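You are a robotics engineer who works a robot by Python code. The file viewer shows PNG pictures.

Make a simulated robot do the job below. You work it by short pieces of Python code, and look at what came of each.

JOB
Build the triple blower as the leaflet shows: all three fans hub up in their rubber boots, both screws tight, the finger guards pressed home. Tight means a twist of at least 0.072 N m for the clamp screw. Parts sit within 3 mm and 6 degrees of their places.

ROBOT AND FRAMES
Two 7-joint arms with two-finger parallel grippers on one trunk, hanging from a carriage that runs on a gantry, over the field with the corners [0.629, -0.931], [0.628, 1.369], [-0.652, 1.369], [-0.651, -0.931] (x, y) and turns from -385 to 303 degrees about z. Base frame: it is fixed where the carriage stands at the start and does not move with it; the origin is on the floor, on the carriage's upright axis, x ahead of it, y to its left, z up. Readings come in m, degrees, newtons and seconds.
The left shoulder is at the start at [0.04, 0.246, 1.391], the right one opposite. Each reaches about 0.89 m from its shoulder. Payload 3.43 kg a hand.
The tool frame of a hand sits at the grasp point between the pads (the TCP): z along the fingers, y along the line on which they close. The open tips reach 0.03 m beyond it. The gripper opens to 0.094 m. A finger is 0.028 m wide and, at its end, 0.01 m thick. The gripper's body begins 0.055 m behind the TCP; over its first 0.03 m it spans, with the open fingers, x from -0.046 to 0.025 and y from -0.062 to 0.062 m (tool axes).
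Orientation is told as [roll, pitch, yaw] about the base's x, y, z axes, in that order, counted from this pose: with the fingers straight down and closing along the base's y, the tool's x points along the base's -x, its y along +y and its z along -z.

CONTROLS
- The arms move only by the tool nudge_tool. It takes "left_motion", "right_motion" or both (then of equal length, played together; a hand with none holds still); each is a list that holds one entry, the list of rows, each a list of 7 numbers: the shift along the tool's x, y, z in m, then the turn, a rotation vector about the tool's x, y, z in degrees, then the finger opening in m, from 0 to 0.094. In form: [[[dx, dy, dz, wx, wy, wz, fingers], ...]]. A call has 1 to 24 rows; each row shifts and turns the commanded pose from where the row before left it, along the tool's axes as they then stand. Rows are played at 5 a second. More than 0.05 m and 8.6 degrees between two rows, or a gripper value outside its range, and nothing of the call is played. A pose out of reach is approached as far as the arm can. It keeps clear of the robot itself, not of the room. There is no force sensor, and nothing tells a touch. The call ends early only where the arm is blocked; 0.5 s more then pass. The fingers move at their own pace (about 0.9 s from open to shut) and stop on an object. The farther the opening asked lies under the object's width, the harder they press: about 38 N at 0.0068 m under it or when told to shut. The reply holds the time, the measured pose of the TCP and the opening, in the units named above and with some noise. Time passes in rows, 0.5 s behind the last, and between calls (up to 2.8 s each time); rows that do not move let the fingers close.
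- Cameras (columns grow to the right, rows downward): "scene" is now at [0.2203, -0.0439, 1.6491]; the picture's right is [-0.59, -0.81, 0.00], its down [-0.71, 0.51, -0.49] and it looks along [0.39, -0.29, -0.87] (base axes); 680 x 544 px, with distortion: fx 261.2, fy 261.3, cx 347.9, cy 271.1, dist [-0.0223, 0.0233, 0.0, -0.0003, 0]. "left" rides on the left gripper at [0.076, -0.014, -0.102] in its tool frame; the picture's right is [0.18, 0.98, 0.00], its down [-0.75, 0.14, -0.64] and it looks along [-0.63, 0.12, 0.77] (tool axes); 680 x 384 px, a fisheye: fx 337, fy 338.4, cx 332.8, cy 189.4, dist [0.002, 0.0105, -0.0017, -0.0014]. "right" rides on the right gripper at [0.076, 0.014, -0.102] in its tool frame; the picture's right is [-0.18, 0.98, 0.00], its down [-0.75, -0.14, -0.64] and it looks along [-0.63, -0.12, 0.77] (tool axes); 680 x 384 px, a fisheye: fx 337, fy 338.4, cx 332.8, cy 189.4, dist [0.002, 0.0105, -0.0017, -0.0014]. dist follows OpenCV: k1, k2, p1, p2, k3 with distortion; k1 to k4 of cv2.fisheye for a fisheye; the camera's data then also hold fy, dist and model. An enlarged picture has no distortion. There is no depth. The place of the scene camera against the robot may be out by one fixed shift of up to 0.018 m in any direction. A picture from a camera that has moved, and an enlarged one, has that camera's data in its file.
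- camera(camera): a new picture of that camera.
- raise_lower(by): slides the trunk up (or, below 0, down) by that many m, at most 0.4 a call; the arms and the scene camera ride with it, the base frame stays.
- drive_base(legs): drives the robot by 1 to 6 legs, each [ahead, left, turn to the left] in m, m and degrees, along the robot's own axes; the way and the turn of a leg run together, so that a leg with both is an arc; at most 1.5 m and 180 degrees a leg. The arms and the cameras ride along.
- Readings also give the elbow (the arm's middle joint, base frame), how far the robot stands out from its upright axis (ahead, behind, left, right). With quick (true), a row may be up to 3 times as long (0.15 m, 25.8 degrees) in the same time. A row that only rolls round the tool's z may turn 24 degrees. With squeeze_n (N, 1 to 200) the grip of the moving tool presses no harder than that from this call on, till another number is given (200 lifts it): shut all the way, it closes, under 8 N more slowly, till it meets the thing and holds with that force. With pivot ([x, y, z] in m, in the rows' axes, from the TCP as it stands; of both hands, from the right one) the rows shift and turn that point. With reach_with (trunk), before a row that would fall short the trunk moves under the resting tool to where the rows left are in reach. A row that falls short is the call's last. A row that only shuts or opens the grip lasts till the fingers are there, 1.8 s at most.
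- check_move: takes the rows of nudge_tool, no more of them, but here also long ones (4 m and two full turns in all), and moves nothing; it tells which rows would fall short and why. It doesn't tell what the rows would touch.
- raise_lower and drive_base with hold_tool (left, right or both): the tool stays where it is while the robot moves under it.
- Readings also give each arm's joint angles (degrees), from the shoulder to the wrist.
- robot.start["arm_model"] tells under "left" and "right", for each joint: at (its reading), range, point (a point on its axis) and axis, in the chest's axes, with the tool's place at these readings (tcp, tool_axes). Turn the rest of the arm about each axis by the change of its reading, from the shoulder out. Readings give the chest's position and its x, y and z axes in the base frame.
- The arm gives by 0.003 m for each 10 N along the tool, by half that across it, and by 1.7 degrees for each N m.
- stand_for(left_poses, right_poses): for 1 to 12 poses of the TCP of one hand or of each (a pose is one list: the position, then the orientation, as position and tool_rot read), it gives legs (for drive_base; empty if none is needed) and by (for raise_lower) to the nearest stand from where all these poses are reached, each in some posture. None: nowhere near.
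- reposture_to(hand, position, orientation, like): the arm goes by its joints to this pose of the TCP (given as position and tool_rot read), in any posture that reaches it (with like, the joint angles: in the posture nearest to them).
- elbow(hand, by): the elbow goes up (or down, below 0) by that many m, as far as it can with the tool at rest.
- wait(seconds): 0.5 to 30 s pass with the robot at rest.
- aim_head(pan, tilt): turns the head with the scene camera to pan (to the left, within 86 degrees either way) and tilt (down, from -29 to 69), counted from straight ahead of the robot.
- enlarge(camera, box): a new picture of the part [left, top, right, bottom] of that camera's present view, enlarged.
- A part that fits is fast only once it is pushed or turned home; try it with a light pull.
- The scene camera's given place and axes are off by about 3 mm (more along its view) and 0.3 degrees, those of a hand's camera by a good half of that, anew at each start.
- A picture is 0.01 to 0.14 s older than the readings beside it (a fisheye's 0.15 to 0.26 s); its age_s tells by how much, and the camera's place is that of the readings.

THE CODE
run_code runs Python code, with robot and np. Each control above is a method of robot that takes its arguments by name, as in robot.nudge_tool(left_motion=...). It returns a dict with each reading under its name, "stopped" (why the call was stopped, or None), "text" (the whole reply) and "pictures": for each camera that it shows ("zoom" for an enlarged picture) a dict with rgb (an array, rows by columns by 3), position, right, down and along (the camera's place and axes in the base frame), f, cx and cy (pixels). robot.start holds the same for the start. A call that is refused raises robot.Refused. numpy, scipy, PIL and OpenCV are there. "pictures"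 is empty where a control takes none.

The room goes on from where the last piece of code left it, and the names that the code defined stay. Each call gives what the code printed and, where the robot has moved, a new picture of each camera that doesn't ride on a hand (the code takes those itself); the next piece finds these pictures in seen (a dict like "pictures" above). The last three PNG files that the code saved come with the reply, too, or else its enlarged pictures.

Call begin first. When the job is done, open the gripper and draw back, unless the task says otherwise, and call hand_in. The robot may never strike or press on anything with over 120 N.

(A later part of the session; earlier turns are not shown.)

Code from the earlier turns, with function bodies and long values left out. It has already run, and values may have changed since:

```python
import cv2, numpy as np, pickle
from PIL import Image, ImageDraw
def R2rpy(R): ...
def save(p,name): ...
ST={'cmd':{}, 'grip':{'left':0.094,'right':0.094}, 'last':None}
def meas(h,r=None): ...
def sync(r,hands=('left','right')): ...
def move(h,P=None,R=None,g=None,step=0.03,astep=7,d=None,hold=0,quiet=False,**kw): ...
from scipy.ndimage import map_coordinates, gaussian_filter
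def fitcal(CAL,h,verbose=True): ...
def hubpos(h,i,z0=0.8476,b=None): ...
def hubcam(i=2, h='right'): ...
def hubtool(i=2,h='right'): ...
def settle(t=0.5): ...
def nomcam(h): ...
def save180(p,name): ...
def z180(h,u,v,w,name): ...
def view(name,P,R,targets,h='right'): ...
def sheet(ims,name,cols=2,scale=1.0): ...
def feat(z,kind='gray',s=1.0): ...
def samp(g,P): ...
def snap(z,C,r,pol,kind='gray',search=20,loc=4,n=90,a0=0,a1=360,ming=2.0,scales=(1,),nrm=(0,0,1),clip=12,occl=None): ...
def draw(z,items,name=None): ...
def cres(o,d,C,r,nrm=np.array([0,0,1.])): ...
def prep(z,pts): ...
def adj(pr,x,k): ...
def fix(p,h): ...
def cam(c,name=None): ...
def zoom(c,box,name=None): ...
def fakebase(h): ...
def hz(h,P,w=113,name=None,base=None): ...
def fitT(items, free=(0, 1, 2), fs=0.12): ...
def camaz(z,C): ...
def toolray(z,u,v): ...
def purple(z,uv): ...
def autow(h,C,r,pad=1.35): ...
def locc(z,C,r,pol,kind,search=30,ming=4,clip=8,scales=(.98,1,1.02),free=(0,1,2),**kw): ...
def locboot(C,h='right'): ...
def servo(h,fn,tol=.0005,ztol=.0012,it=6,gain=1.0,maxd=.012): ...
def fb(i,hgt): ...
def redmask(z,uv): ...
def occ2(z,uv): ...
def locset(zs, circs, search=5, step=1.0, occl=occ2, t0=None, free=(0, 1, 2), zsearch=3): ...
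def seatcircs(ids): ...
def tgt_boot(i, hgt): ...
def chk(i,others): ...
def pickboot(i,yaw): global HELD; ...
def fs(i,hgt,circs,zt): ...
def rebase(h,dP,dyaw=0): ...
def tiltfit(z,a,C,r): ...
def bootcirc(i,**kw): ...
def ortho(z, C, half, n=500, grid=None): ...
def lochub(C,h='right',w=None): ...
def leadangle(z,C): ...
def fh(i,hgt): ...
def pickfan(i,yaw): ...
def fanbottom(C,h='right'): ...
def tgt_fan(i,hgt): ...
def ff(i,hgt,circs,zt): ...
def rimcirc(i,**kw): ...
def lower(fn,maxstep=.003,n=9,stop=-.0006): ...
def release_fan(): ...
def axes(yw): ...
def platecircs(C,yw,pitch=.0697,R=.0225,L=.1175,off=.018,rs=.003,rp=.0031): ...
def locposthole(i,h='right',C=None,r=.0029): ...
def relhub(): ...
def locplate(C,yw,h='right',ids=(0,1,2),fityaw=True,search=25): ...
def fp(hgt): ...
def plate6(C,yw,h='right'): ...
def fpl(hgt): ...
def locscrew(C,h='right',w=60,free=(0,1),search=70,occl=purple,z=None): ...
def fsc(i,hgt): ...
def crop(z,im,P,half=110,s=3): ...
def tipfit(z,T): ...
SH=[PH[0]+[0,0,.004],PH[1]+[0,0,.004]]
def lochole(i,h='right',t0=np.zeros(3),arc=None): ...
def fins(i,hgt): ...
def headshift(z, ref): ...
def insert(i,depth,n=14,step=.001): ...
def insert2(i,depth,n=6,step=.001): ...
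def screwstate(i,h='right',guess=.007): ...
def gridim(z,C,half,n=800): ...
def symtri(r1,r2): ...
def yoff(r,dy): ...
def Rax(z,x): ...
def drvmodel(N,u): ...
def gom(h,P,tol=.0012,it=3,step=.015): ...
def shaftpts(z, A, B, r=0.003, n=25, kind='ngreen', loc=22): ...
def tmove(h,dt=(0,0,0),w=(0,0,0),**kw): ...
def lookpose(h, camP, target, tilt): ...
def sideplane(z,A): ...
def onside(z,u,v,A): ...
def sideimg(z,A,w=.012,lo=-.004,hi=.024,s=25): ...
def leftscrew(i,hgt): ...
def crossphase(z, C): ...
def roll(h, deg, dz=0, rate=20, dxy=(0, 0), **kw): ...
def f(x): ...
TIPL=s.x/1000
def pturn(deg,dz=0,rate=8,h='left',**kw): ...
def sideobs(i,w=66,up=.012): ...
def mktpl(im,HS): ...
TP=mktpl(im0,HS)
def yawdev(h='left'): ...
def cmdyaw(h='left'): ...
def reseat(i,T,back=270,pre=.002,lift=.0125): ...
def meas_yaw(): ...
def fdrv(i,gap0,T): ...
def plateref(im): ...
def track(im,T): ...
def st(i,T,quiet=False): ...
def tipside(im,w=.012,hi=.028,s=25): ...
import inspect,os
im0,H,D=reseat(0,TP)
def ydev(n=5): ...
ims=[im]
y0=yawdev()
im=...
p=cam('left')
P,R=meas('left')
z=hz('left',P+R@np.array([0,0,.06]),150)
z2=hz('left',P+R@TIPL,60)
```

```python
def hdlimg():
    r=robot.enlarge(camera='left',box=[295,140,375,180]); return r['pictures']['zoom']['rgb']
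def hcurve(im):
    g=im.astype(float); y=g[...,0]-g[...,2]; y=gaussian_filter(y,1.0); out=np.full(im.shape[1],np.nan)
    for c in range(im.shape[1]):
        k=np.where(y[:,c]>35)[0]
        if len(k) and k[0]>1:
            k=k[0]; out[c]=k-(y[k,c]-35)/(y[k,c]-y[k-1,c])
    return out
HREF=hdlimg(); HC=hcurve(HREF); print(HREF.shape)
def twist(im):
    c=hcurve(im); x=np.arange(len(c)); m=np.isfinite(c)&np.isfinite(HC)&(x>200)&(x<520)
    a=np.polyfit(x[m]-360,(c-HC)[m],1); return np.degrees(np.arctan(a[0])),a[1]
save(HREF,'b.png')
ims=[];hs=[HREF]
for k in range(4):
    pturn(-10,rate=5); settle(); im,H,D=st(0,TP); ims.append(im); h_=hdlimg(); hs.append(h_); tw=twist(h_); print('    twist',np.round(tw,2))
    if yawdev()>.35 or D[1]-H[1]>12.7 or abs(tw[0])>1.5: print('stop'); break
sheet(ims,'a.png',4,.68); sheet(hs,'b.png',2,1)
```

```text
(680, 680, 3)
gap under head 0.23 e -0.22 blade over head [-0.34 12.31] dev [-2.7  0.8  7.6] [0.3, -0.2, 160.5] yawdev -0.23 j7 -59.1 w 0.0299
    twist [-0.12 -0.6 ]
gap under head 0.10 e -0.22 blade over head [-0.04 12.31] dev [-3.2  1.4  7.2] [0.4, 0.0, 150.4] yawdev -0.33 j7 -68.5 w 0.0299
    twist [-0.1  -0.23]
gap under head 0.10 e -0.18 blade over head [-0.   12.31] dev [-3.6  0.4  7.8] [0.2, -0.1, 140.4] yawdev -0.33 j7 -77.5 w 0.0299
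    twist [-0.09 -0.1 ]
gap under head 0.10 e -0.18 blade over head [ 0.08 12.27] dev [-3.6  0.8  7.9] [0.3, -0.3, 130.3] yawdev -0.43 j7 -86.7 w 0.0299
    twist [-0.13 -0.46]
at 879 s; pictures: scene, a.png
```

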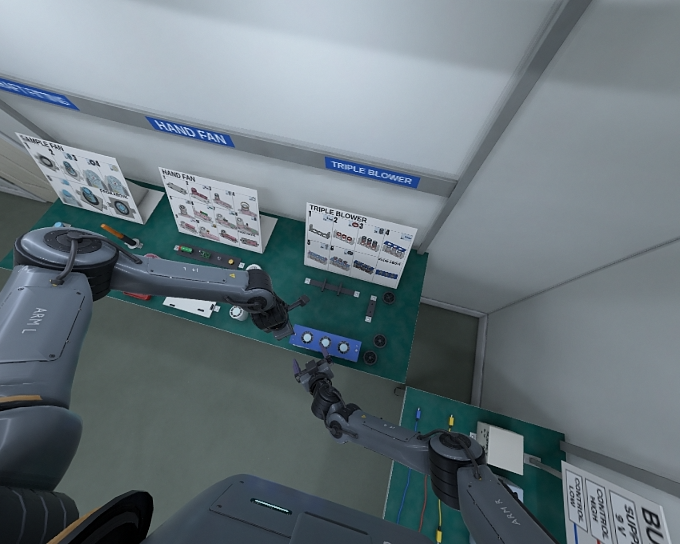

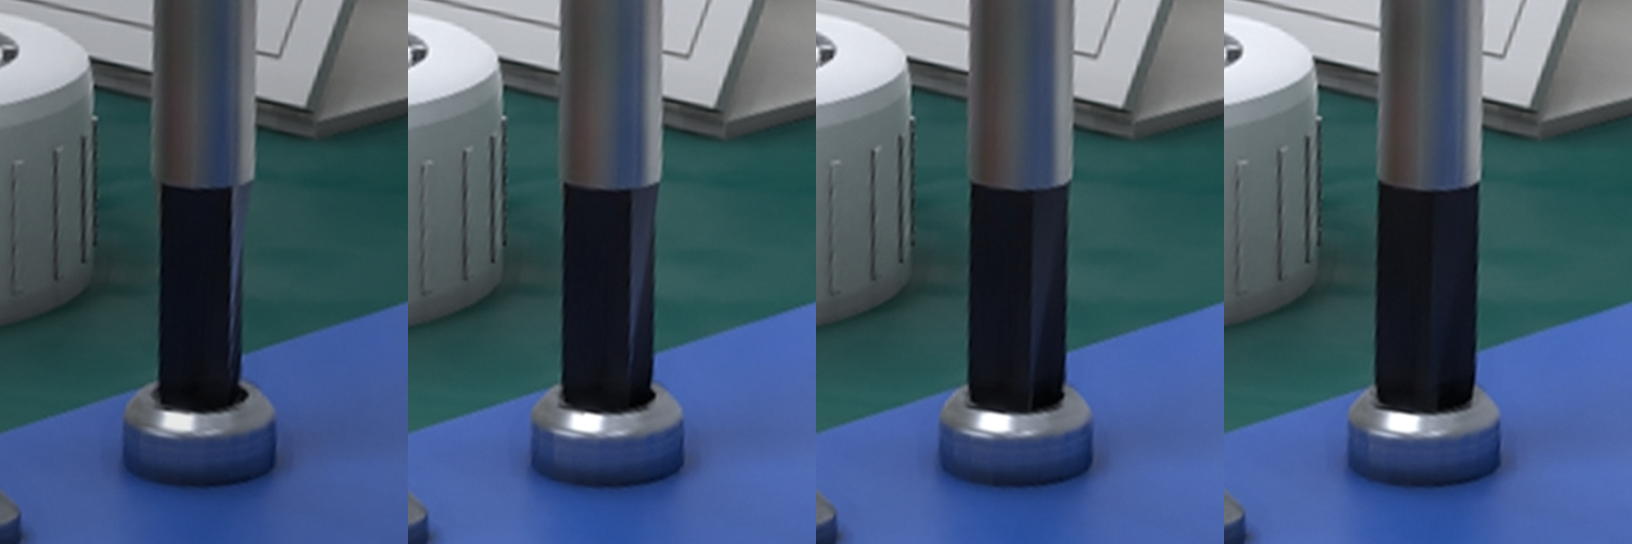

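```python
ims=[];hs=[HREF]
for k in range(6):
    pturn(-10,rate=5); settle(); im,H,D=st(0,TP); ims.append(im); h_=hdlimg(); hs.append(h_); tw=twist(h_); print('    twist',np.round(tw,2),'H',np.round(H,2),'shift',round(TP['shift'],2))
    if yawdev()>.2 or D[1]-H[1]>12.7 or abs(tw[0])>1.0: print('stop'); break
sheet(ims,'a.png',3,.68); sheet([hs[0][200:480],hs[-1][200:480]],'b.png',1,1)
```

```text
gap under head 0.12 e -0.26 blade over head [ 0.02 12.27] dev [-4.6  0.6  9.1] [0.5, -0.1, 120.6] yawdev -0.13 j7 -95.8 w 0.0299
    twist [-0.14  0.24] H [-0.26  4.65] shift 0.22
gap under head 0.13 e -0.30 blade over head [-0.   12.27] dev [-4.4  0.6  9. ] [0.4, 0.0, 110.6] yawdev -0.13 j7 -104.9 w 0.0299
    twist [-0.06  1.37] H [-0.3   4.57] shift 0.31
gap under head 0.11 e -0.06 blade over head [-0.04 12.27] dev [-2.9  0.8  7. ] [0.6, -0.5, 100.5] yawdev -0.23 j7 -114.8 w 0.0299
    twist [-0.06  1.61] H [-0.06  4.41] shift 0.45
gap under head 0.13 e -0.22 blade over head [-0.   12.23] dev [-2.5  1.7  7. ] [0.6, -0.3, 90.4] yawdev -0.33 j7 -124.1 w 0.0299
    twist [-0.02  3.05] H [-0.22  4.85] shift 0.03
gap under head 0.04 e -0.18 blade over head [-0.02 12.27] dev [-3.   1.7  7. ] [0.4, -0.3, 80.6] yawdev -0.13 j7 -134.7 w 0.0299
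    twist [-0.13  3.47] H [-0.18  4.77] shift 0.02
gap under head 0.08 e -0.18 blade over head [-0.32 12.23] dev [-2.6  1.8  7. ] [0.4, -0.1, 70.8] yawdev 0.07 j7 -143.8 w 0.0299
    twist [-0.22  3.32] H [-0.18  4.77] shift 0.05
at 886 s; pictures: scene, a.png, b.png
```

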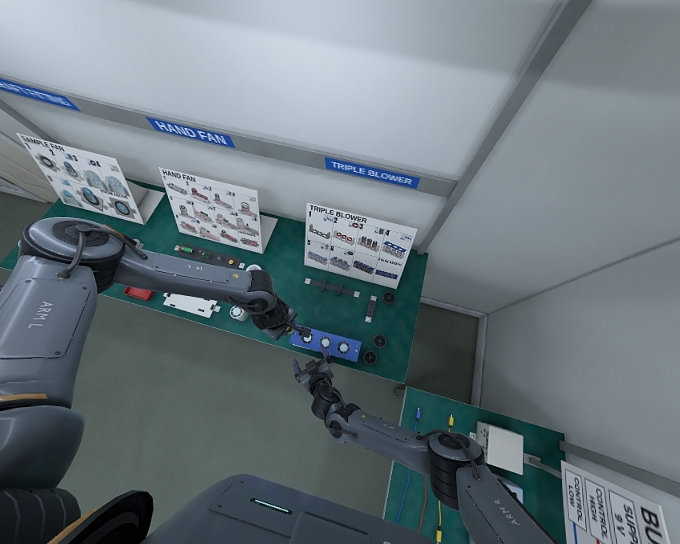

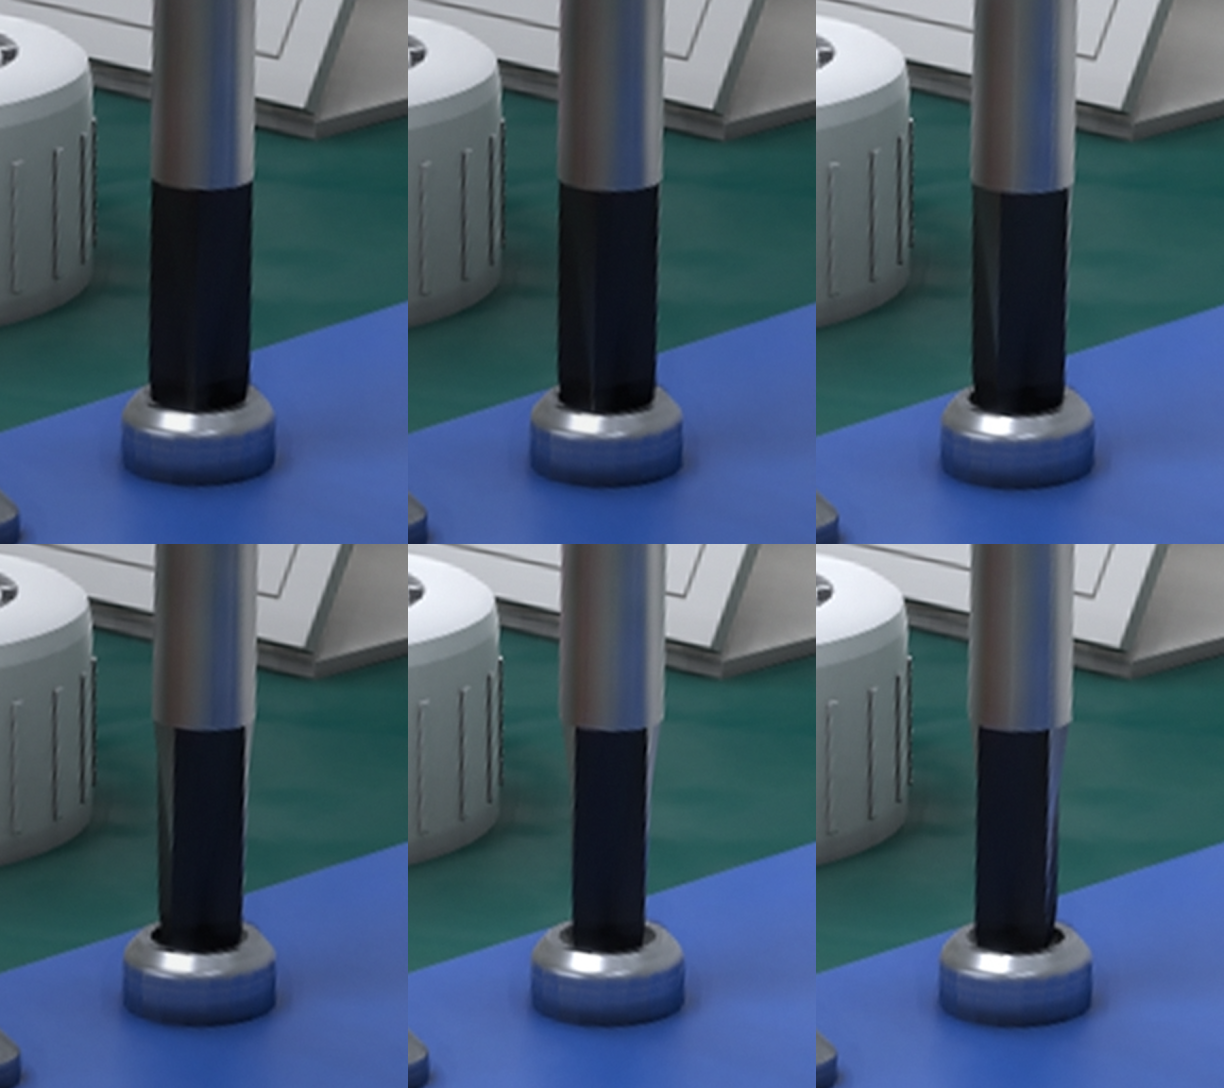

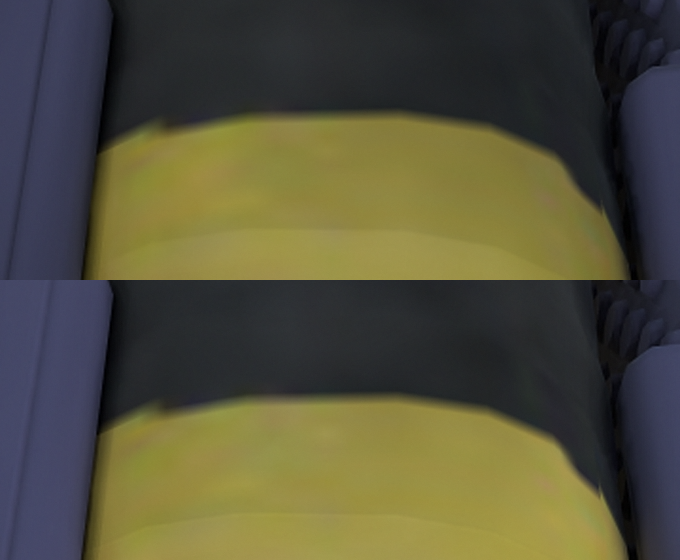

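```python
def tstep(i,T,deg,n,ymax=.45,tmax=1.0):
    ims=[]
    for k in range(n):
        pturn(-deg,rate=3); settle(); z,im=sideobs(i); H,D=track(im,T); ims.append(im); tw=twist(hdlimg())
        gap=H[1]+T['shift']-T['z0']-4.0
        print('yaw %.1f yawdev %+.2f twist %+.2f slip %.1f gap %.2f blade %.2f e %.2f devz %.1f j7 %.1f w %.4f'%(ST['last']['left_tool_rot'][2],yawdev(),tw[0],tw[1],gap,D[1]-H[1],H[0],(meas('left')[0]-ST['cmd']['left'][0])[2]*1000,ST['last']['left_joint angles'][6],ST['last']['left_grip_width']))
        if yawdev()>ymax or D[1]-H[1]>T.get('seat',12.2)+.5 or abs(tw[0])>tmax: print('stop'); break
    return ims
ims=tstep(0,TP,3,4); sheet(ims,'a.png',4,.68)
```

```text
yaw 67.7 yawdev -0.03 twist -0.18 slip 3.1 gap 0.04 blade 12.23 e -0.38 devz 7.1 j7 -146.6 w 0.0299
yaw 64.8 yawdev +0.07 twist -0.18 slip 3.1 gap 0.24 blade 12.19 e 0.14 devz 7.1 j7 -149.2 w 0.0299
yaw 61.8 yawdev +0.07 twist -0.15 slip 3.1 gap 0.14 blade 12.23 e -0.18 devz 7.1 j7 -151.9 w 0.0299
yaw 58.8 yawdev +0.07 twist -0.11 slip 3.3 gap 0.14 blade 12.19 e -0.02 devz 7.1 j7 -154.5 w 0.0299
at 890 s; pictures: scene, a.png
```

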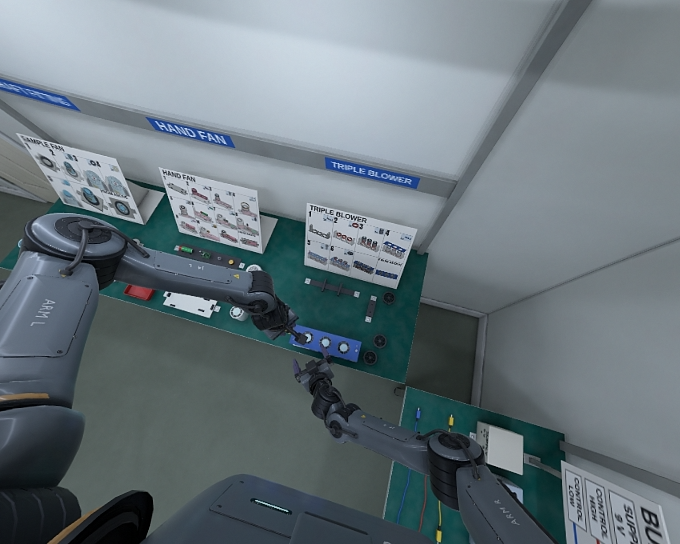

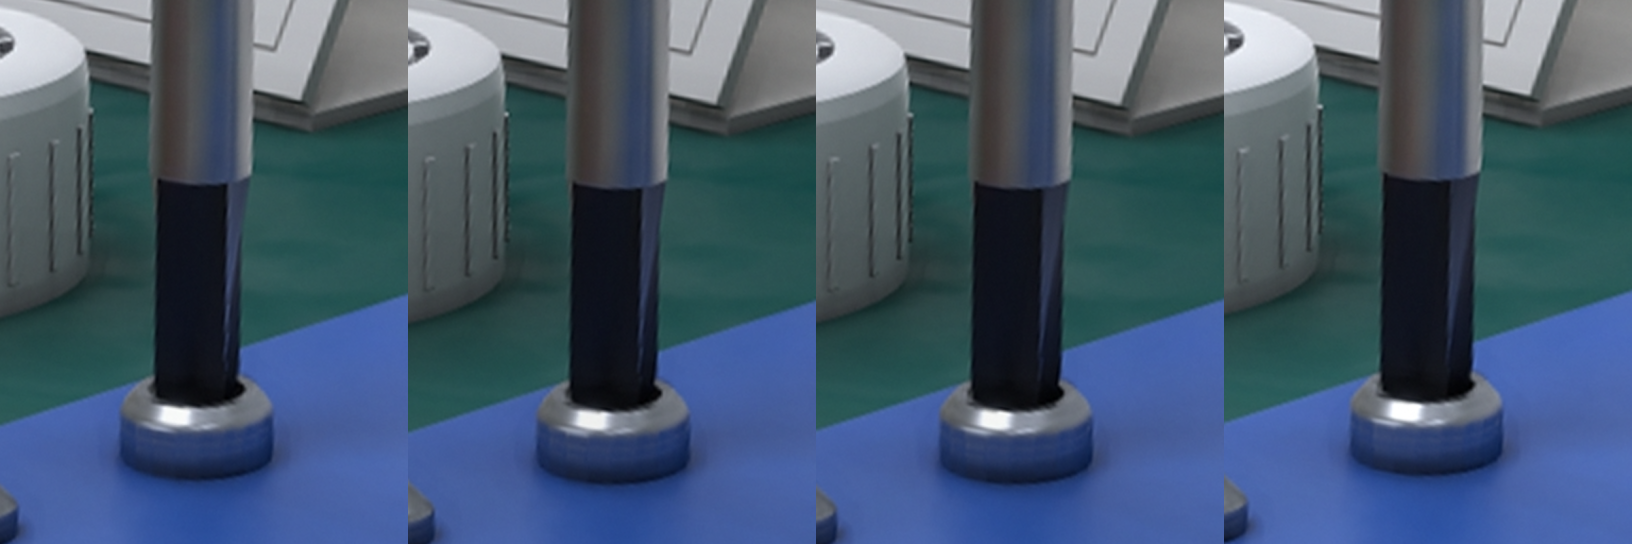

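```python
move('left',d=[0,0,.015],step=.004,quiet=True); settle(); print('free yawdev',yawdev(),ST['last']['left_tool_rot'],(meas('left')[0]-ST['cmd']['left'][0])*1000,ST['last']['robot x, y, heading'])
z,im=sideobs(0); H,D=track(im,TP); print('gap',H[1]+TP['shift']-TP['z0']-4.0)
pturn(270); settle(); print('free yawdev',yawdev())
dd,info=fdrv(0,.0075,TP)(); print(dd*1000,info,'expected phase',(meas_yaw()+10.8+45)%90-45)
save(ST['imgs'][0],'a.png'); save(ST['imgs'][1],'b.png')
```

```text
free yawdev -0.3312908736138702 [0.2, -0.1, 58.4] [-3.6811  2.6985  3.413 ] [0.2419, -0.4635, 0.7]
gap 0.693714285714286
free yawdev -0.33146574310679133
[0.6987 1.3416 1.036 ] ('side e', np.float64(0.28), 'left e', np.float64(0.84), (0.037, 85), array([-16.2,  36.5]), array([0.58, 3.53])) expected phase -20.8
at 900 s; pictures: scene, a.png, b.png
```

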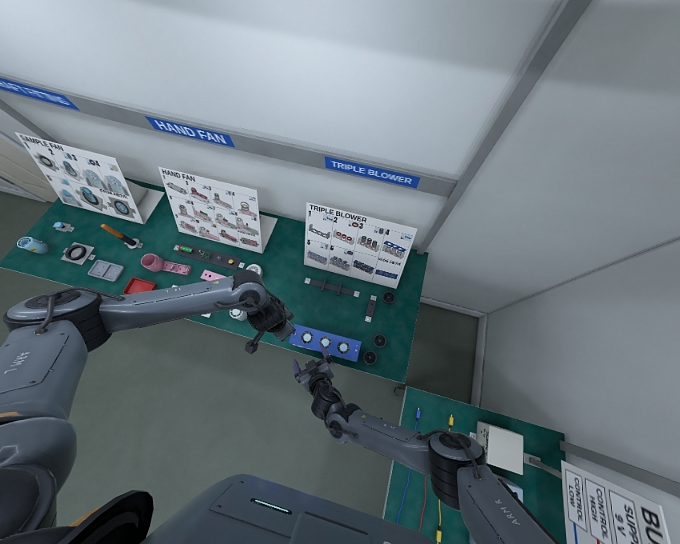

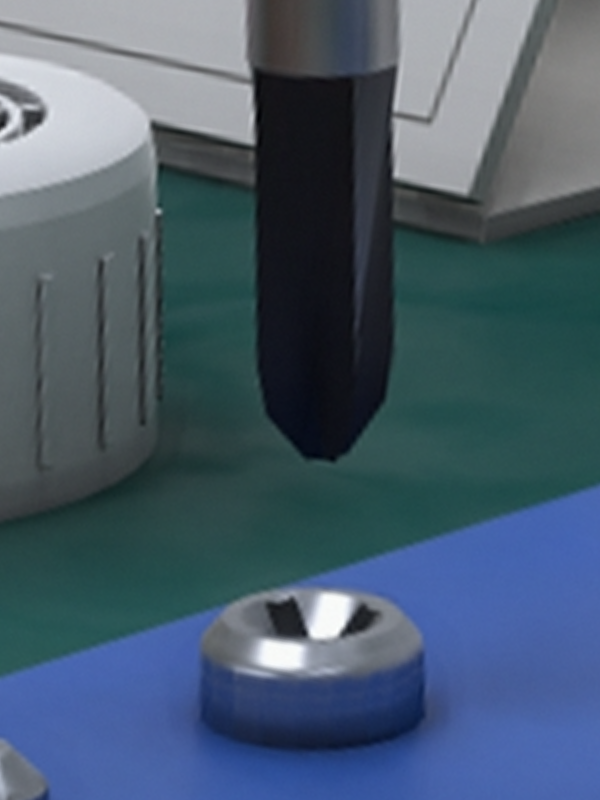

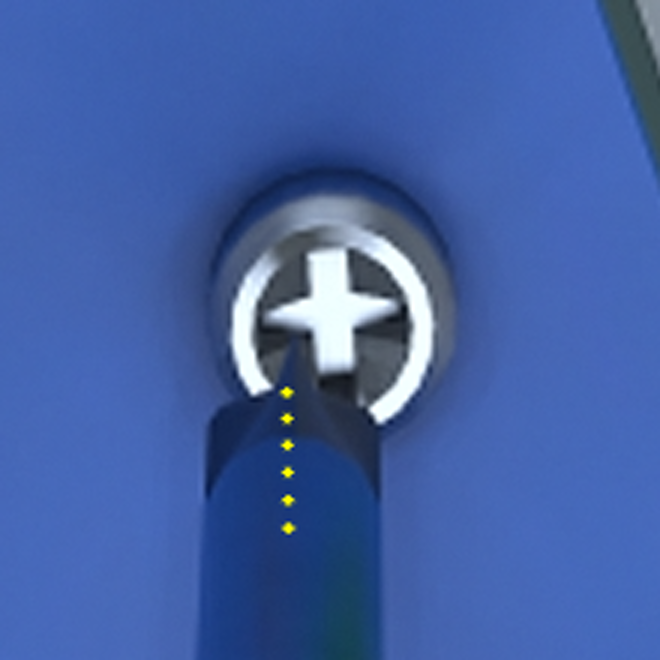

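```python
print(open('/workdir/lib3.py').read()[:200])
d=servo('left',fdrv(0,.0075,TP),tol=.0008,ztol=.002,gain=.8,it=5)
e=((ST['phase'][0]-10.8-meas_yaw())+45)%90-45; print('  phase error %.1f'%e)
pturn(e+2)
move('left',d=[d[0]*.5,d[1]*.5,d[2]-.0075-.002],step=.003,quiet=True); settle(); im,H,D=st(0,TP)
gap=D[1]-H[1]-12.2
move('left',d=[0,0,-max(gap,0)/1000-.002],step=.001,quiet=True); settle(); im,H,D=st(0,TP)
save(im,'a.png')
```

```text
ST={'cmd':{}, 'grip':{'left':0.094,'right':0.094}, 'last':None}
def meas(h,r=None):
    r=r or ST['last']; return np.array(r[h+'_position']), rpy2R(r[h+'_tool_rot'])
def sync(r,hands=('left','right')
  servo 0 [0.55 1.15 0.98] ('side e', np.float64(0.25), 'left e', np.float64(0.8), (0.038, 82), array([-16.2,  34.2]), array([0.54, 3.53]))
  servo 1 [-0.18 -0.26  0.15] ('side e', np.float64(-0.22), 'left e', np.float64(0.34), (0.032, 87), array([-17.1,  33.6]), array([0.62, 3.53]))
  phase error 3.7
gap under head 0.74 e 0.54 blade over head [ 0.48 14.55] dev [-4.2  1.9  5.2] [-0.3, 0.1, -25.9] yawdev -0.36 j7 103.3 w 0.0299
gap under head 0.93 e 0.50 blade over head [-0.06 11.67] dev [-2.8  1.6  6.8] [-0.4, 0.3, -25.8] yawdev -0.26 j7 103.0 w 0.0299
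at 906 s; pictures: scene, a.png
```

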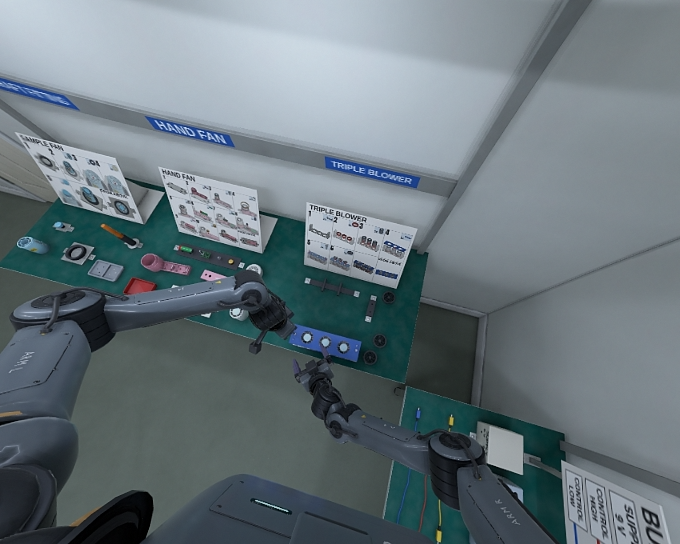

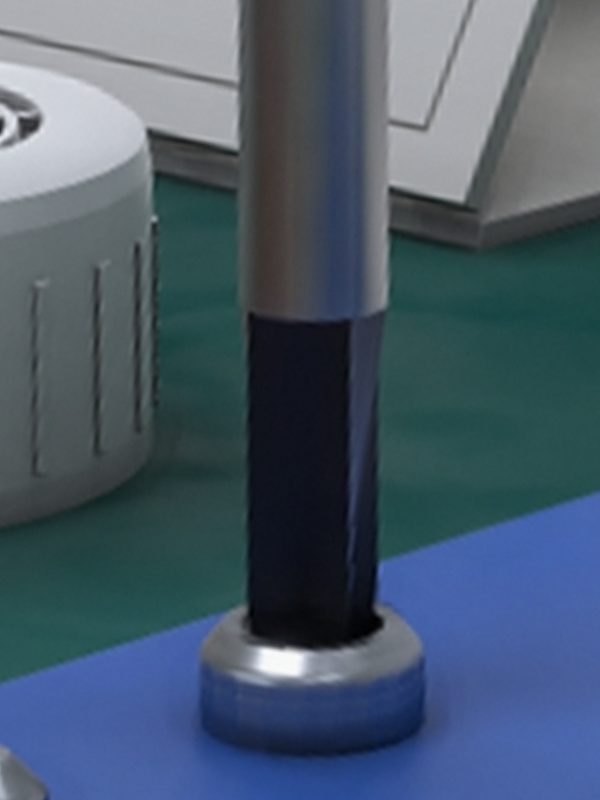

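```python
def _track(im,T):
    g=im.astype(np.float32); m=cv2.matchTemplate(g[:,:],T['head'],cv2.TM_SQDIFF); m=m[max(0,T['hy']-40):]; k=np.unravel_index(m.argmin(),m.shape); ky=k[0]+max(0,T['hy']-40)
    H=T['HS']+[(k[1]-T['hx'])/25,-(ky-T['hy'])/25]
    mx=g.max(2); r0=int((28-H[1]-6)*25); row=mx[r0-10:r0+10].mean(0)<45; c0=int((H[0]+12)*25); xs=np.where(row[c0-125:c0+125])[0]+c0-125; cx=(xs.min()+xs.max())/2 if len(xs) else c0
    col=np.median(mx[:,int(cx)-30:int(cx)+30],1); up=np.where(col[:r0]>60)[0]; top=28-up.max()/25 if len(up) else np.nan
    return H,np.array([cx/25-12,top])
def track(im,T):
    H,D=_track(im,T); T['shift']=plateref(im)-T['pref']-T.get('slope',.31)*(H[0]-T['HS'][0]); return H,D
im,H,D=st(0,TP)
move('left',d=[0,0,-.002],step=.001,quiet=True); settle(); im,H,D=st(0,TP)
HREF=hdlimg(); HC=hcurve(HREF)
ims=tstep(0,TP,4,12,ymax=.35); sheet(ims[-4:],'a.png',4,.68)
```

```text
gap under head -0.05 e 0.54 blade over head [-0.1  12.27] dev [-2.8  1.6  6.8] [-0.4, 0.3, -25.8] yawdev -0.26 j7 103.0 w 0.0299
gap under head 0.01 e -0.74 blade over head [-0.06 12.23] dev [-3.  -0.1  7.8] [-0.5, 0.3, -26.0] yawdev -0.46 j7 103.0 w 0.0299
yaw -29.7 yawdev -0.16 twist +0.08 slip 0.9 gap -0.01 blade 12.19 e -1.30 devz 10.0 j7 99.4 w 0.0299
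yaw -33.7 yawdev -0.16 twist +0.09 slip 1.4 gap -0.07 blade 12.27 e -1.10 devz 9.3 j7 95.1 w 0.0299
yaw -37.8 yawdev -0.26 twist +0.13 slip 1.0 gap -0.06 blade 12.19 e -1.06 devz 8.4 j7 91.6 w 0.0299
yaw -41.7 yawdev -0.16 twist +0.07 slip 1.3 gap -0.10 blade 12.23 e -0.98 devz 8.8 j7 88.1 w 0.0299
yaw -45.8 yawdev -0.26 twist +0.07 slip 1.0 gap -0.12 blade 12.27 e -0.98 devz 8.0 j7 83.8 w 0.0299
yaw -49.8 yawdev -0.26 twist -0.08 slip 0.6 gap -0.04 blade 12.23 e -1.02 devz 8.0 j7 80.1 w 0.0299
yaw -53.7 yawdev -0.16 twist -0.09 slip 0.5 gap -0.08 blade 12.23 e -0.78 devz 7.4 j7 76.3 w 0.0299
yaw -57.8 yawdev -0.26 twist -0.14 slip 0.7 gap -0.11 blade 12.27 e -1.06 devz 9.1 j7 72.7 w 0.0299
yaw -61.8 yawdev -0.26 twist -0.46 slip 0.4 gap -0.08 blade 12.27 e -0.78 devz 9.4 j7 69.3 w 0.0299
yaw -65.6 yawdev -0.06 twist -0.46 slip -0.3 gap -0.05 blade 12.27 e -0.82 devz 8.8 j7 65.8 w 0.0299
yaw -69.5 yawdev +0.04 twist -0.53 slip 0.1 gap -0.10 blade 12.35 e -0.70 devz 9.2 j7 61.8 w 0.0299
yaw -73.6 yawdev -0.06 twist -0.62 slip -0.5 gap -0.06 blade 12.31 e -0.78 devz 9.2 j7 58.1 w 0.0299
at 922 s; pictures: scene, a.png
```

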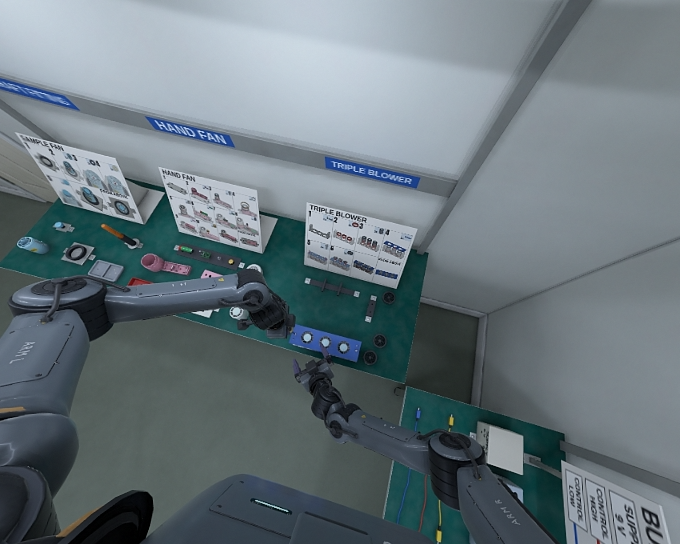

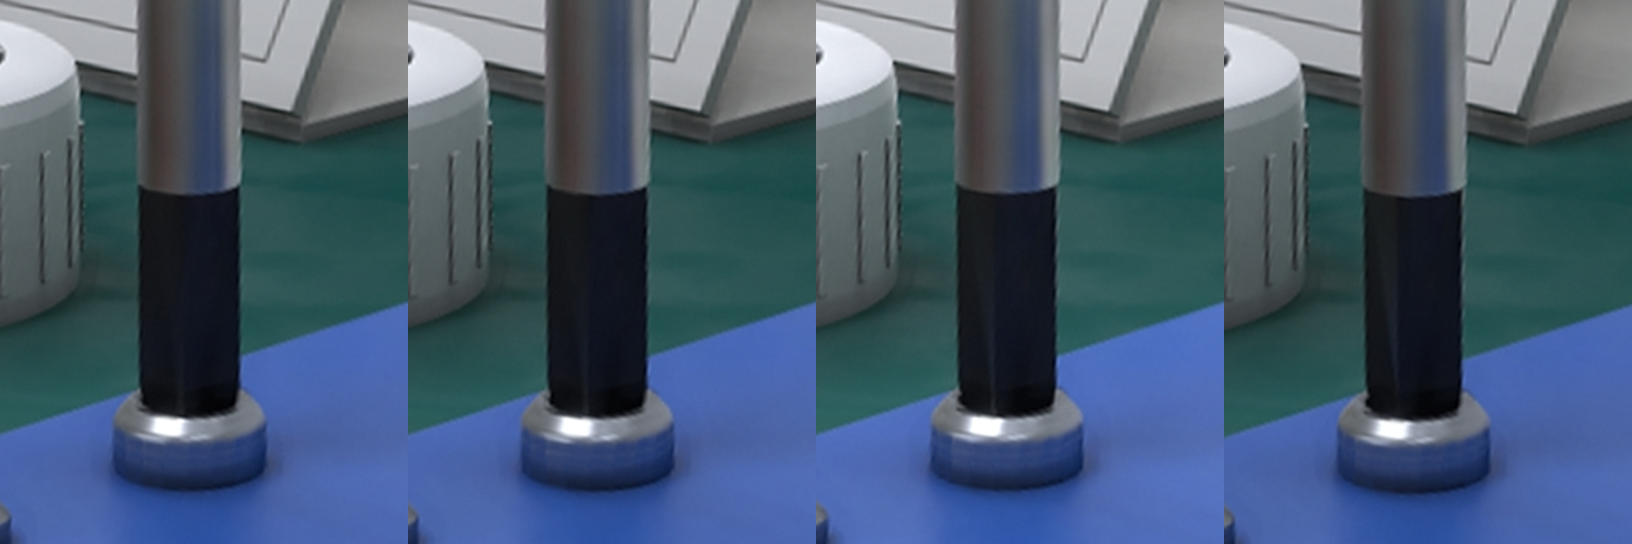

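```python
ims=tstep(0,TP,3,8,ymax=.22,tmax=1.5); sheet(ims[-4:],'a.png',4,.68)
```

```text
yaw -76.6 yawdev -0.06 twist -0.67 slip -1.3 gap -0.11 blade 12.31 e -0.82 devz 8.4 j7 55.1 w 0.0299
yaw -79.5 yawdev +0.04 twist -0.72 slip -1.6 gap -0.03 blade 12.31 e -0.82 devz 8.5 j7 52.4 w 0.0299
yaw -82.8 yawdev -0.26 twist -0.74 slip -2.0 gap -0.05 blade 12.31 e -0.74 devz 9.2 j7 49.2 w 0.0299
yaw -85.6 yawdev -0.06 twist -0.79 slip -1.8 gap -0.03 blade 12.31 e -0.82 devz 8.8 j7 46.6 w 0.0299
yaw -88.8 yawdev -0.26 twist -0.81 slip -1.7 gap -0.07 blade 12.31 e -0.98 devz 8.8 j7 43.6 w 0.0299
yaw -91.4 yawdev +0.14 twist -0.85 slip -2.1 gap -0.06 blade 12.31 e -0.98 devz 8.8 j7 41.1 w 0.0299
yaw -94.5 yawdev +0.03 twist -0.90 slip -2.2 gap -0.02 blade 12.31 e -1.06 devz 8.3 j7 37.7 w 0.0299
yaw -97.6 yawdev -0.07 twist -0.95 slip -2.4 gap 0.02 blade 12.31 e -1.06 devz 8.3 j7 35.0 w 0.0299
at 931 s; pictures: scene, a.png
```

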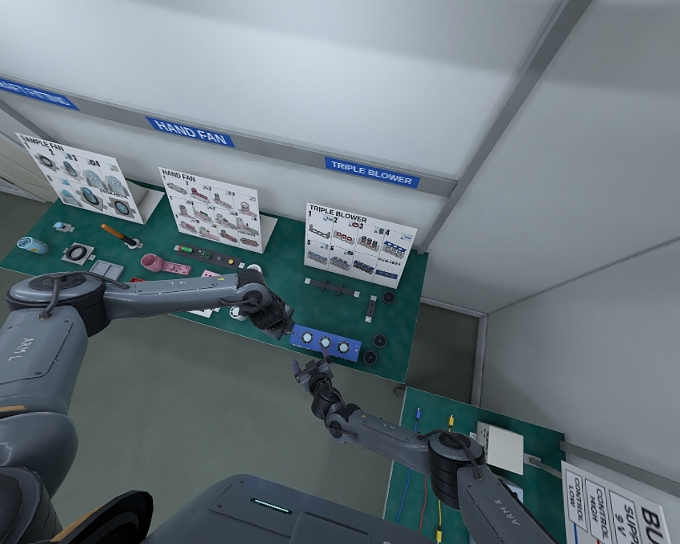

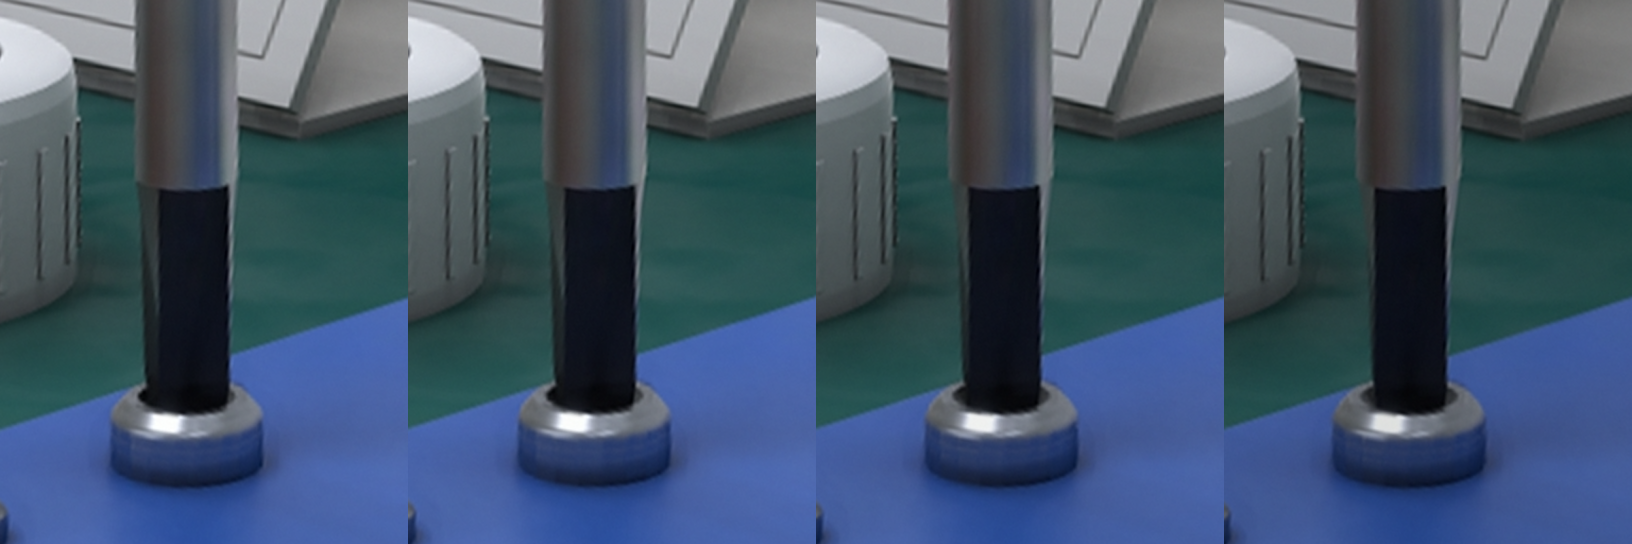

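```python
def tline(tag=''):
    tw=twist(hdlimg()); print(tag,'cmd %.2f yaw %.1f yawdev %+.2f twist %+.2f slip %.1f j7 %.1f w %.4f'%(R2rpy(ST['cmd']['left'][1])[2],ST['last']['left_tool_rot'][2],yawdev(),tw[0],tw[1],ST['last']['left_joint angles'][6],ST['last']['left_grip_width']))
tline('now')
for k in range(2):
    ST['last']=robot.wait(seconds=2); tline('wait')
for k in range(5):
    pturn(1); settle(); tline('back')
for k in range(6):
    pturn(-1); settle(); tline('fwd')
```

```text
now cmd -97.54 yaw -97.6 yawdev -0.07 twist -0.97 slip -1.8 j7 35.0 w 0.0299
wait cmd -97.54 yaw -97.7 yawdev -0.17 twist -1.00 slip -2.5 j7 34.9 w 0.0299
wait cmd -97.54 yaw -97.7 yawdev -0.17 twist -1.02 slip -2.5 j7 34.8 w 0.0299
back cmd -96.54 yaw -97.1 yawdev -0.56 twist -1.03 slip -2.3 j7 35.4 w 0.0299
back cmd -95.54 yaw -96.1 yawdev -0.56 twist -1.04 slip -2.2 j7 36.4 w 0.0299
back cmd -94.54 yaw -95.0 yawdev -0.46 twist -1.01 slip -2.9 j7 37.5 w 0.0299
back cmd -93.54 yaw -94.0 yawdev -0.46 twist -1.03 slip -2.6 j7 38.4 w 0.0299
back cmd -92.54 yaw -92.9 yawdev -0.36 twist -1.02 slip -2.3 j7 39.4 w 0.0299
fwd cmd -93.54 yaw -93.5 yawdev +0.04 twist -1.01 slip -2.8 j7 38.9 w 0.0299
fwd cmd -94.54 yaw -94.7 yawdev -0.16 twist -1.02 slip -2.9 j7 37.8 w 0.0299
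fwd cmd -95.54 yaw -95.6 yawdev -0.06 twist -1.04 slip -2.9 j7 36.9 w 0.0299
fwd cmd -96.54 yaw -96.8 yawdev -0.26 twist -1.04 slip -3.1 j7 35.8 w 0.0299
fwd cmd -97.54 yaw -97.8 yawdev -0.26 twist -1.06 slip -2.9 j7 34.9 w 0.0299
fwd cmd -98.54 yaw -98.8 yawdev -0.26 twist -1.06 slip -3.2 j7 33.8 w 0.0299
at 946 s; pictures: scene, 2229_zoom.png, 2232_zoom.png, 2235_zoom.png
```

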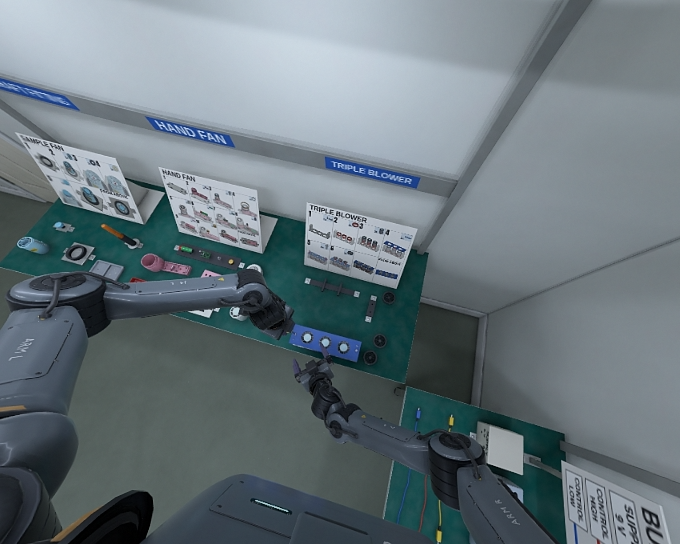

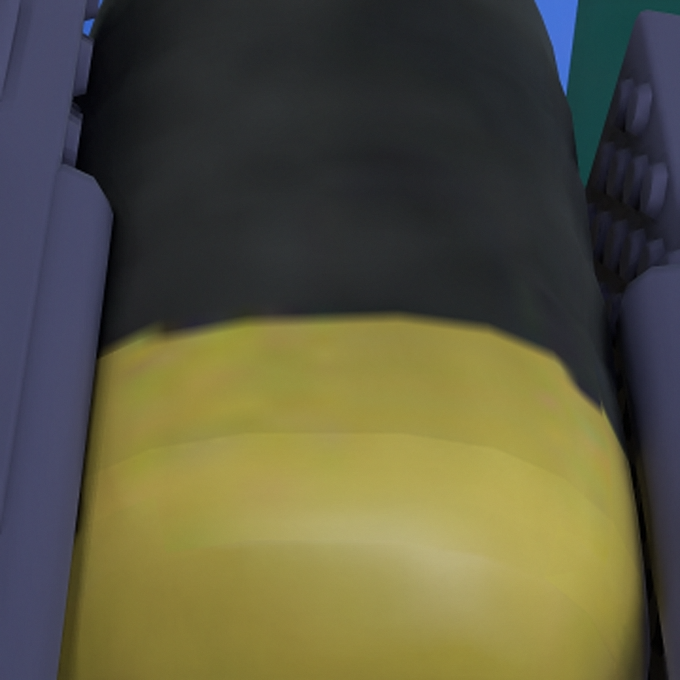

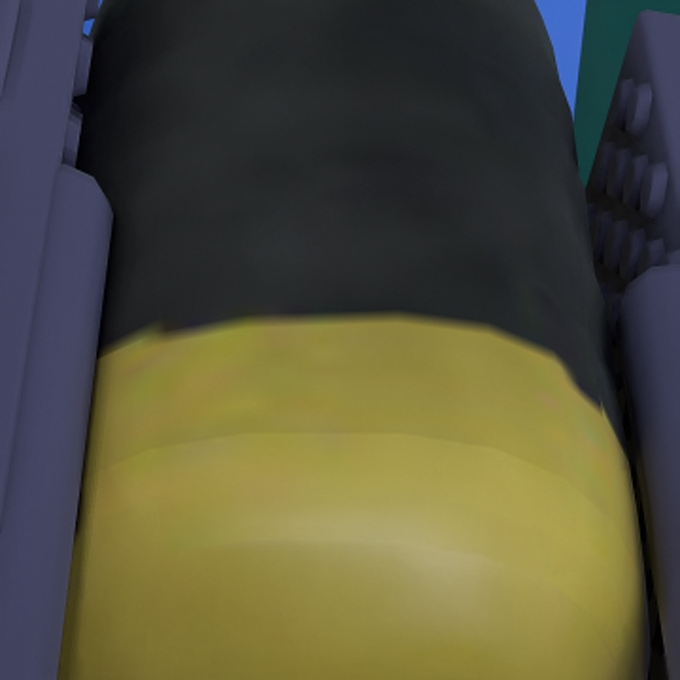

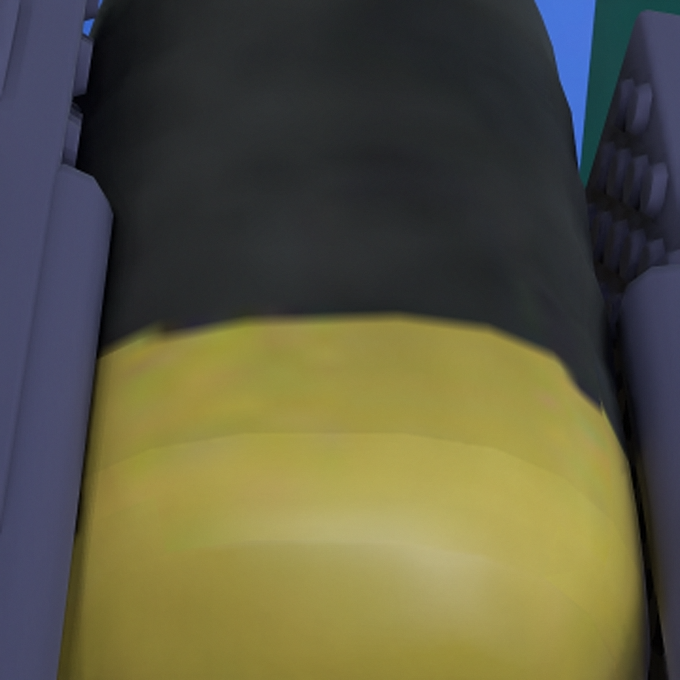

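```python
move('left',d=[0,0,.015],step=.004,quiet=True); settle(); tline('free')
dd,info=fdrv(0,.0075,TP)(); print(dd*1000,info,'expected phase',(meas_yaw()+10.8+45)%90-45)
save(ST['imgs'][1],'b.png')
z=hz('right',SH[0]+[-.012,0,-.002],130); save(z,'a.png')
z=hz('right',SH[0]+[-.008,0,.002],55); save(z,'c.png')
```

```text
free cmd -98.54 yaw -98.7 yawdev -0.16 twist -1.09 slip -1.9 j7 35.0 w 0.0299
[-2.0085  0.3437  0.503 ] ('side e', np.float64(1.23), 'left e', np.float64(2.68), (0.05, 103), array([ 5.1, 13.4]), array([-0.9 ,  4.21])) expected phase 2.0999999999999943
at 948 s; pictures: scene, b.png, a.png, c.png
```

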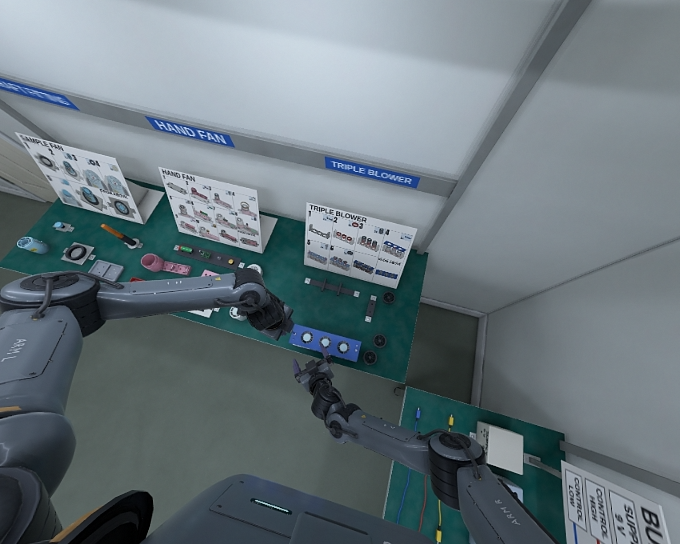

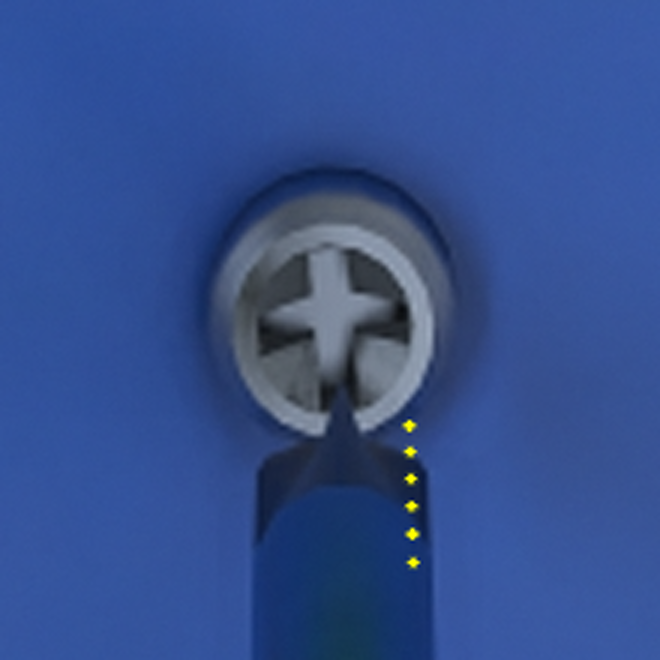

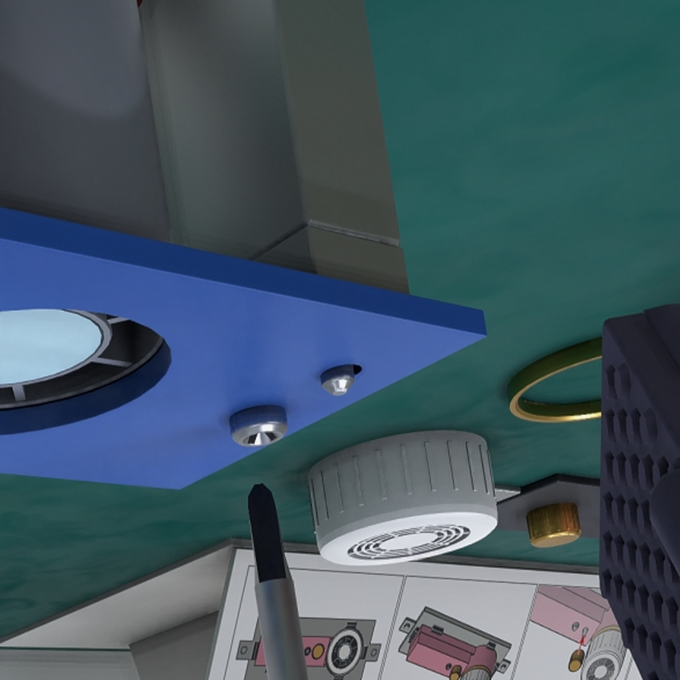

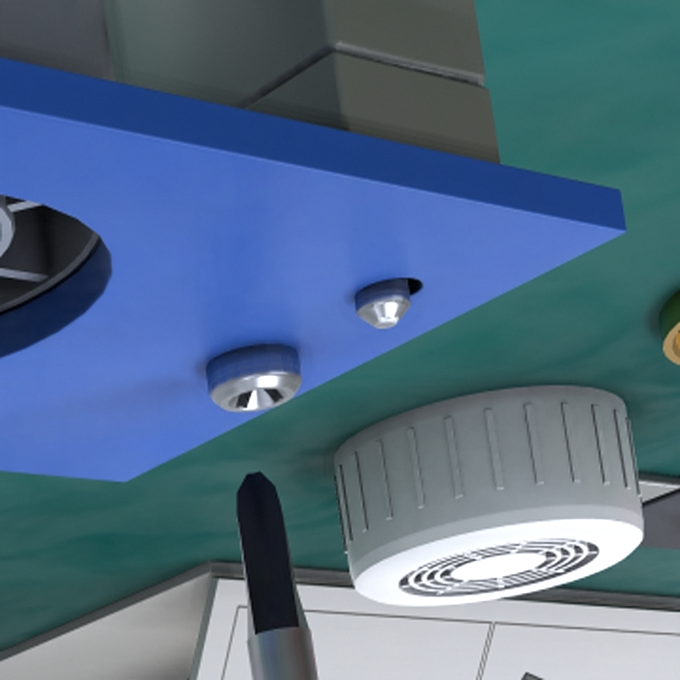

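```python
fs=sorted(os.listdir('/workdir/pics'),key=lambda f:int(f.split('_')[0]) if f.split('_')[0].isdigit() else -1); print(len(fs),fs[-12:])
I=Image.open('/workdir/pics/'+fs[-1]); print(I.info)
print(os.listdir('/workdir/runs')[-5:])
```

```text
0 []
Traceback (most recent call last):
  File "code129", line 3, in <module>
    I=Image.open('/workdir/pics/'+fs[-1]); print(I.info)
                                  ~~^^^^
IndexError: list index out of range
at 948 s; pictures: none, as the robot has not moved
```

```python
z,imn=sideobs(0)
def sub(im): return cv2.resize(im[560:800,0:440],None,fx=2,fy=2,interpolation=cv2.INTER_CUBIC)
sheet([sub(im0),sub(imn),sub(ims[-1])],'a.png',1,1)
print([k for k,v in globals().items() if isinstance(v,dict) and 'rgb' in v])
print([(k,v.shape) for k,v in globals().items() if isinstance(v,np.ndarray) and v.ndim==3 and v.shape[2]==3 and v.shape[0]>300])
```

```text
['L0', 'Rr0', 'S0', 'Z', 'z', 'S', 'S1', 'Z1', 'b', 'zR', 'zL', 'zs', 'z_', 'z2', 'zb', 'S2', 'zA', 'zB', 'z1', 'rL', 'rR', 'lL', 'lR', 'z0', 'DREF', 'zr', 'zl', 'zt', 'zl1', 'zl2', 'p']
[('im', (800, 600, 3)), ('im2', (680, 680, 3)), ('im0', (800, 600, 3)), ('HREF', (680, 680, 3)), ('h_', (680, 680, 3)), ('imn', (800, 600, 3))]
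at 948 s; pictures: a.png
```

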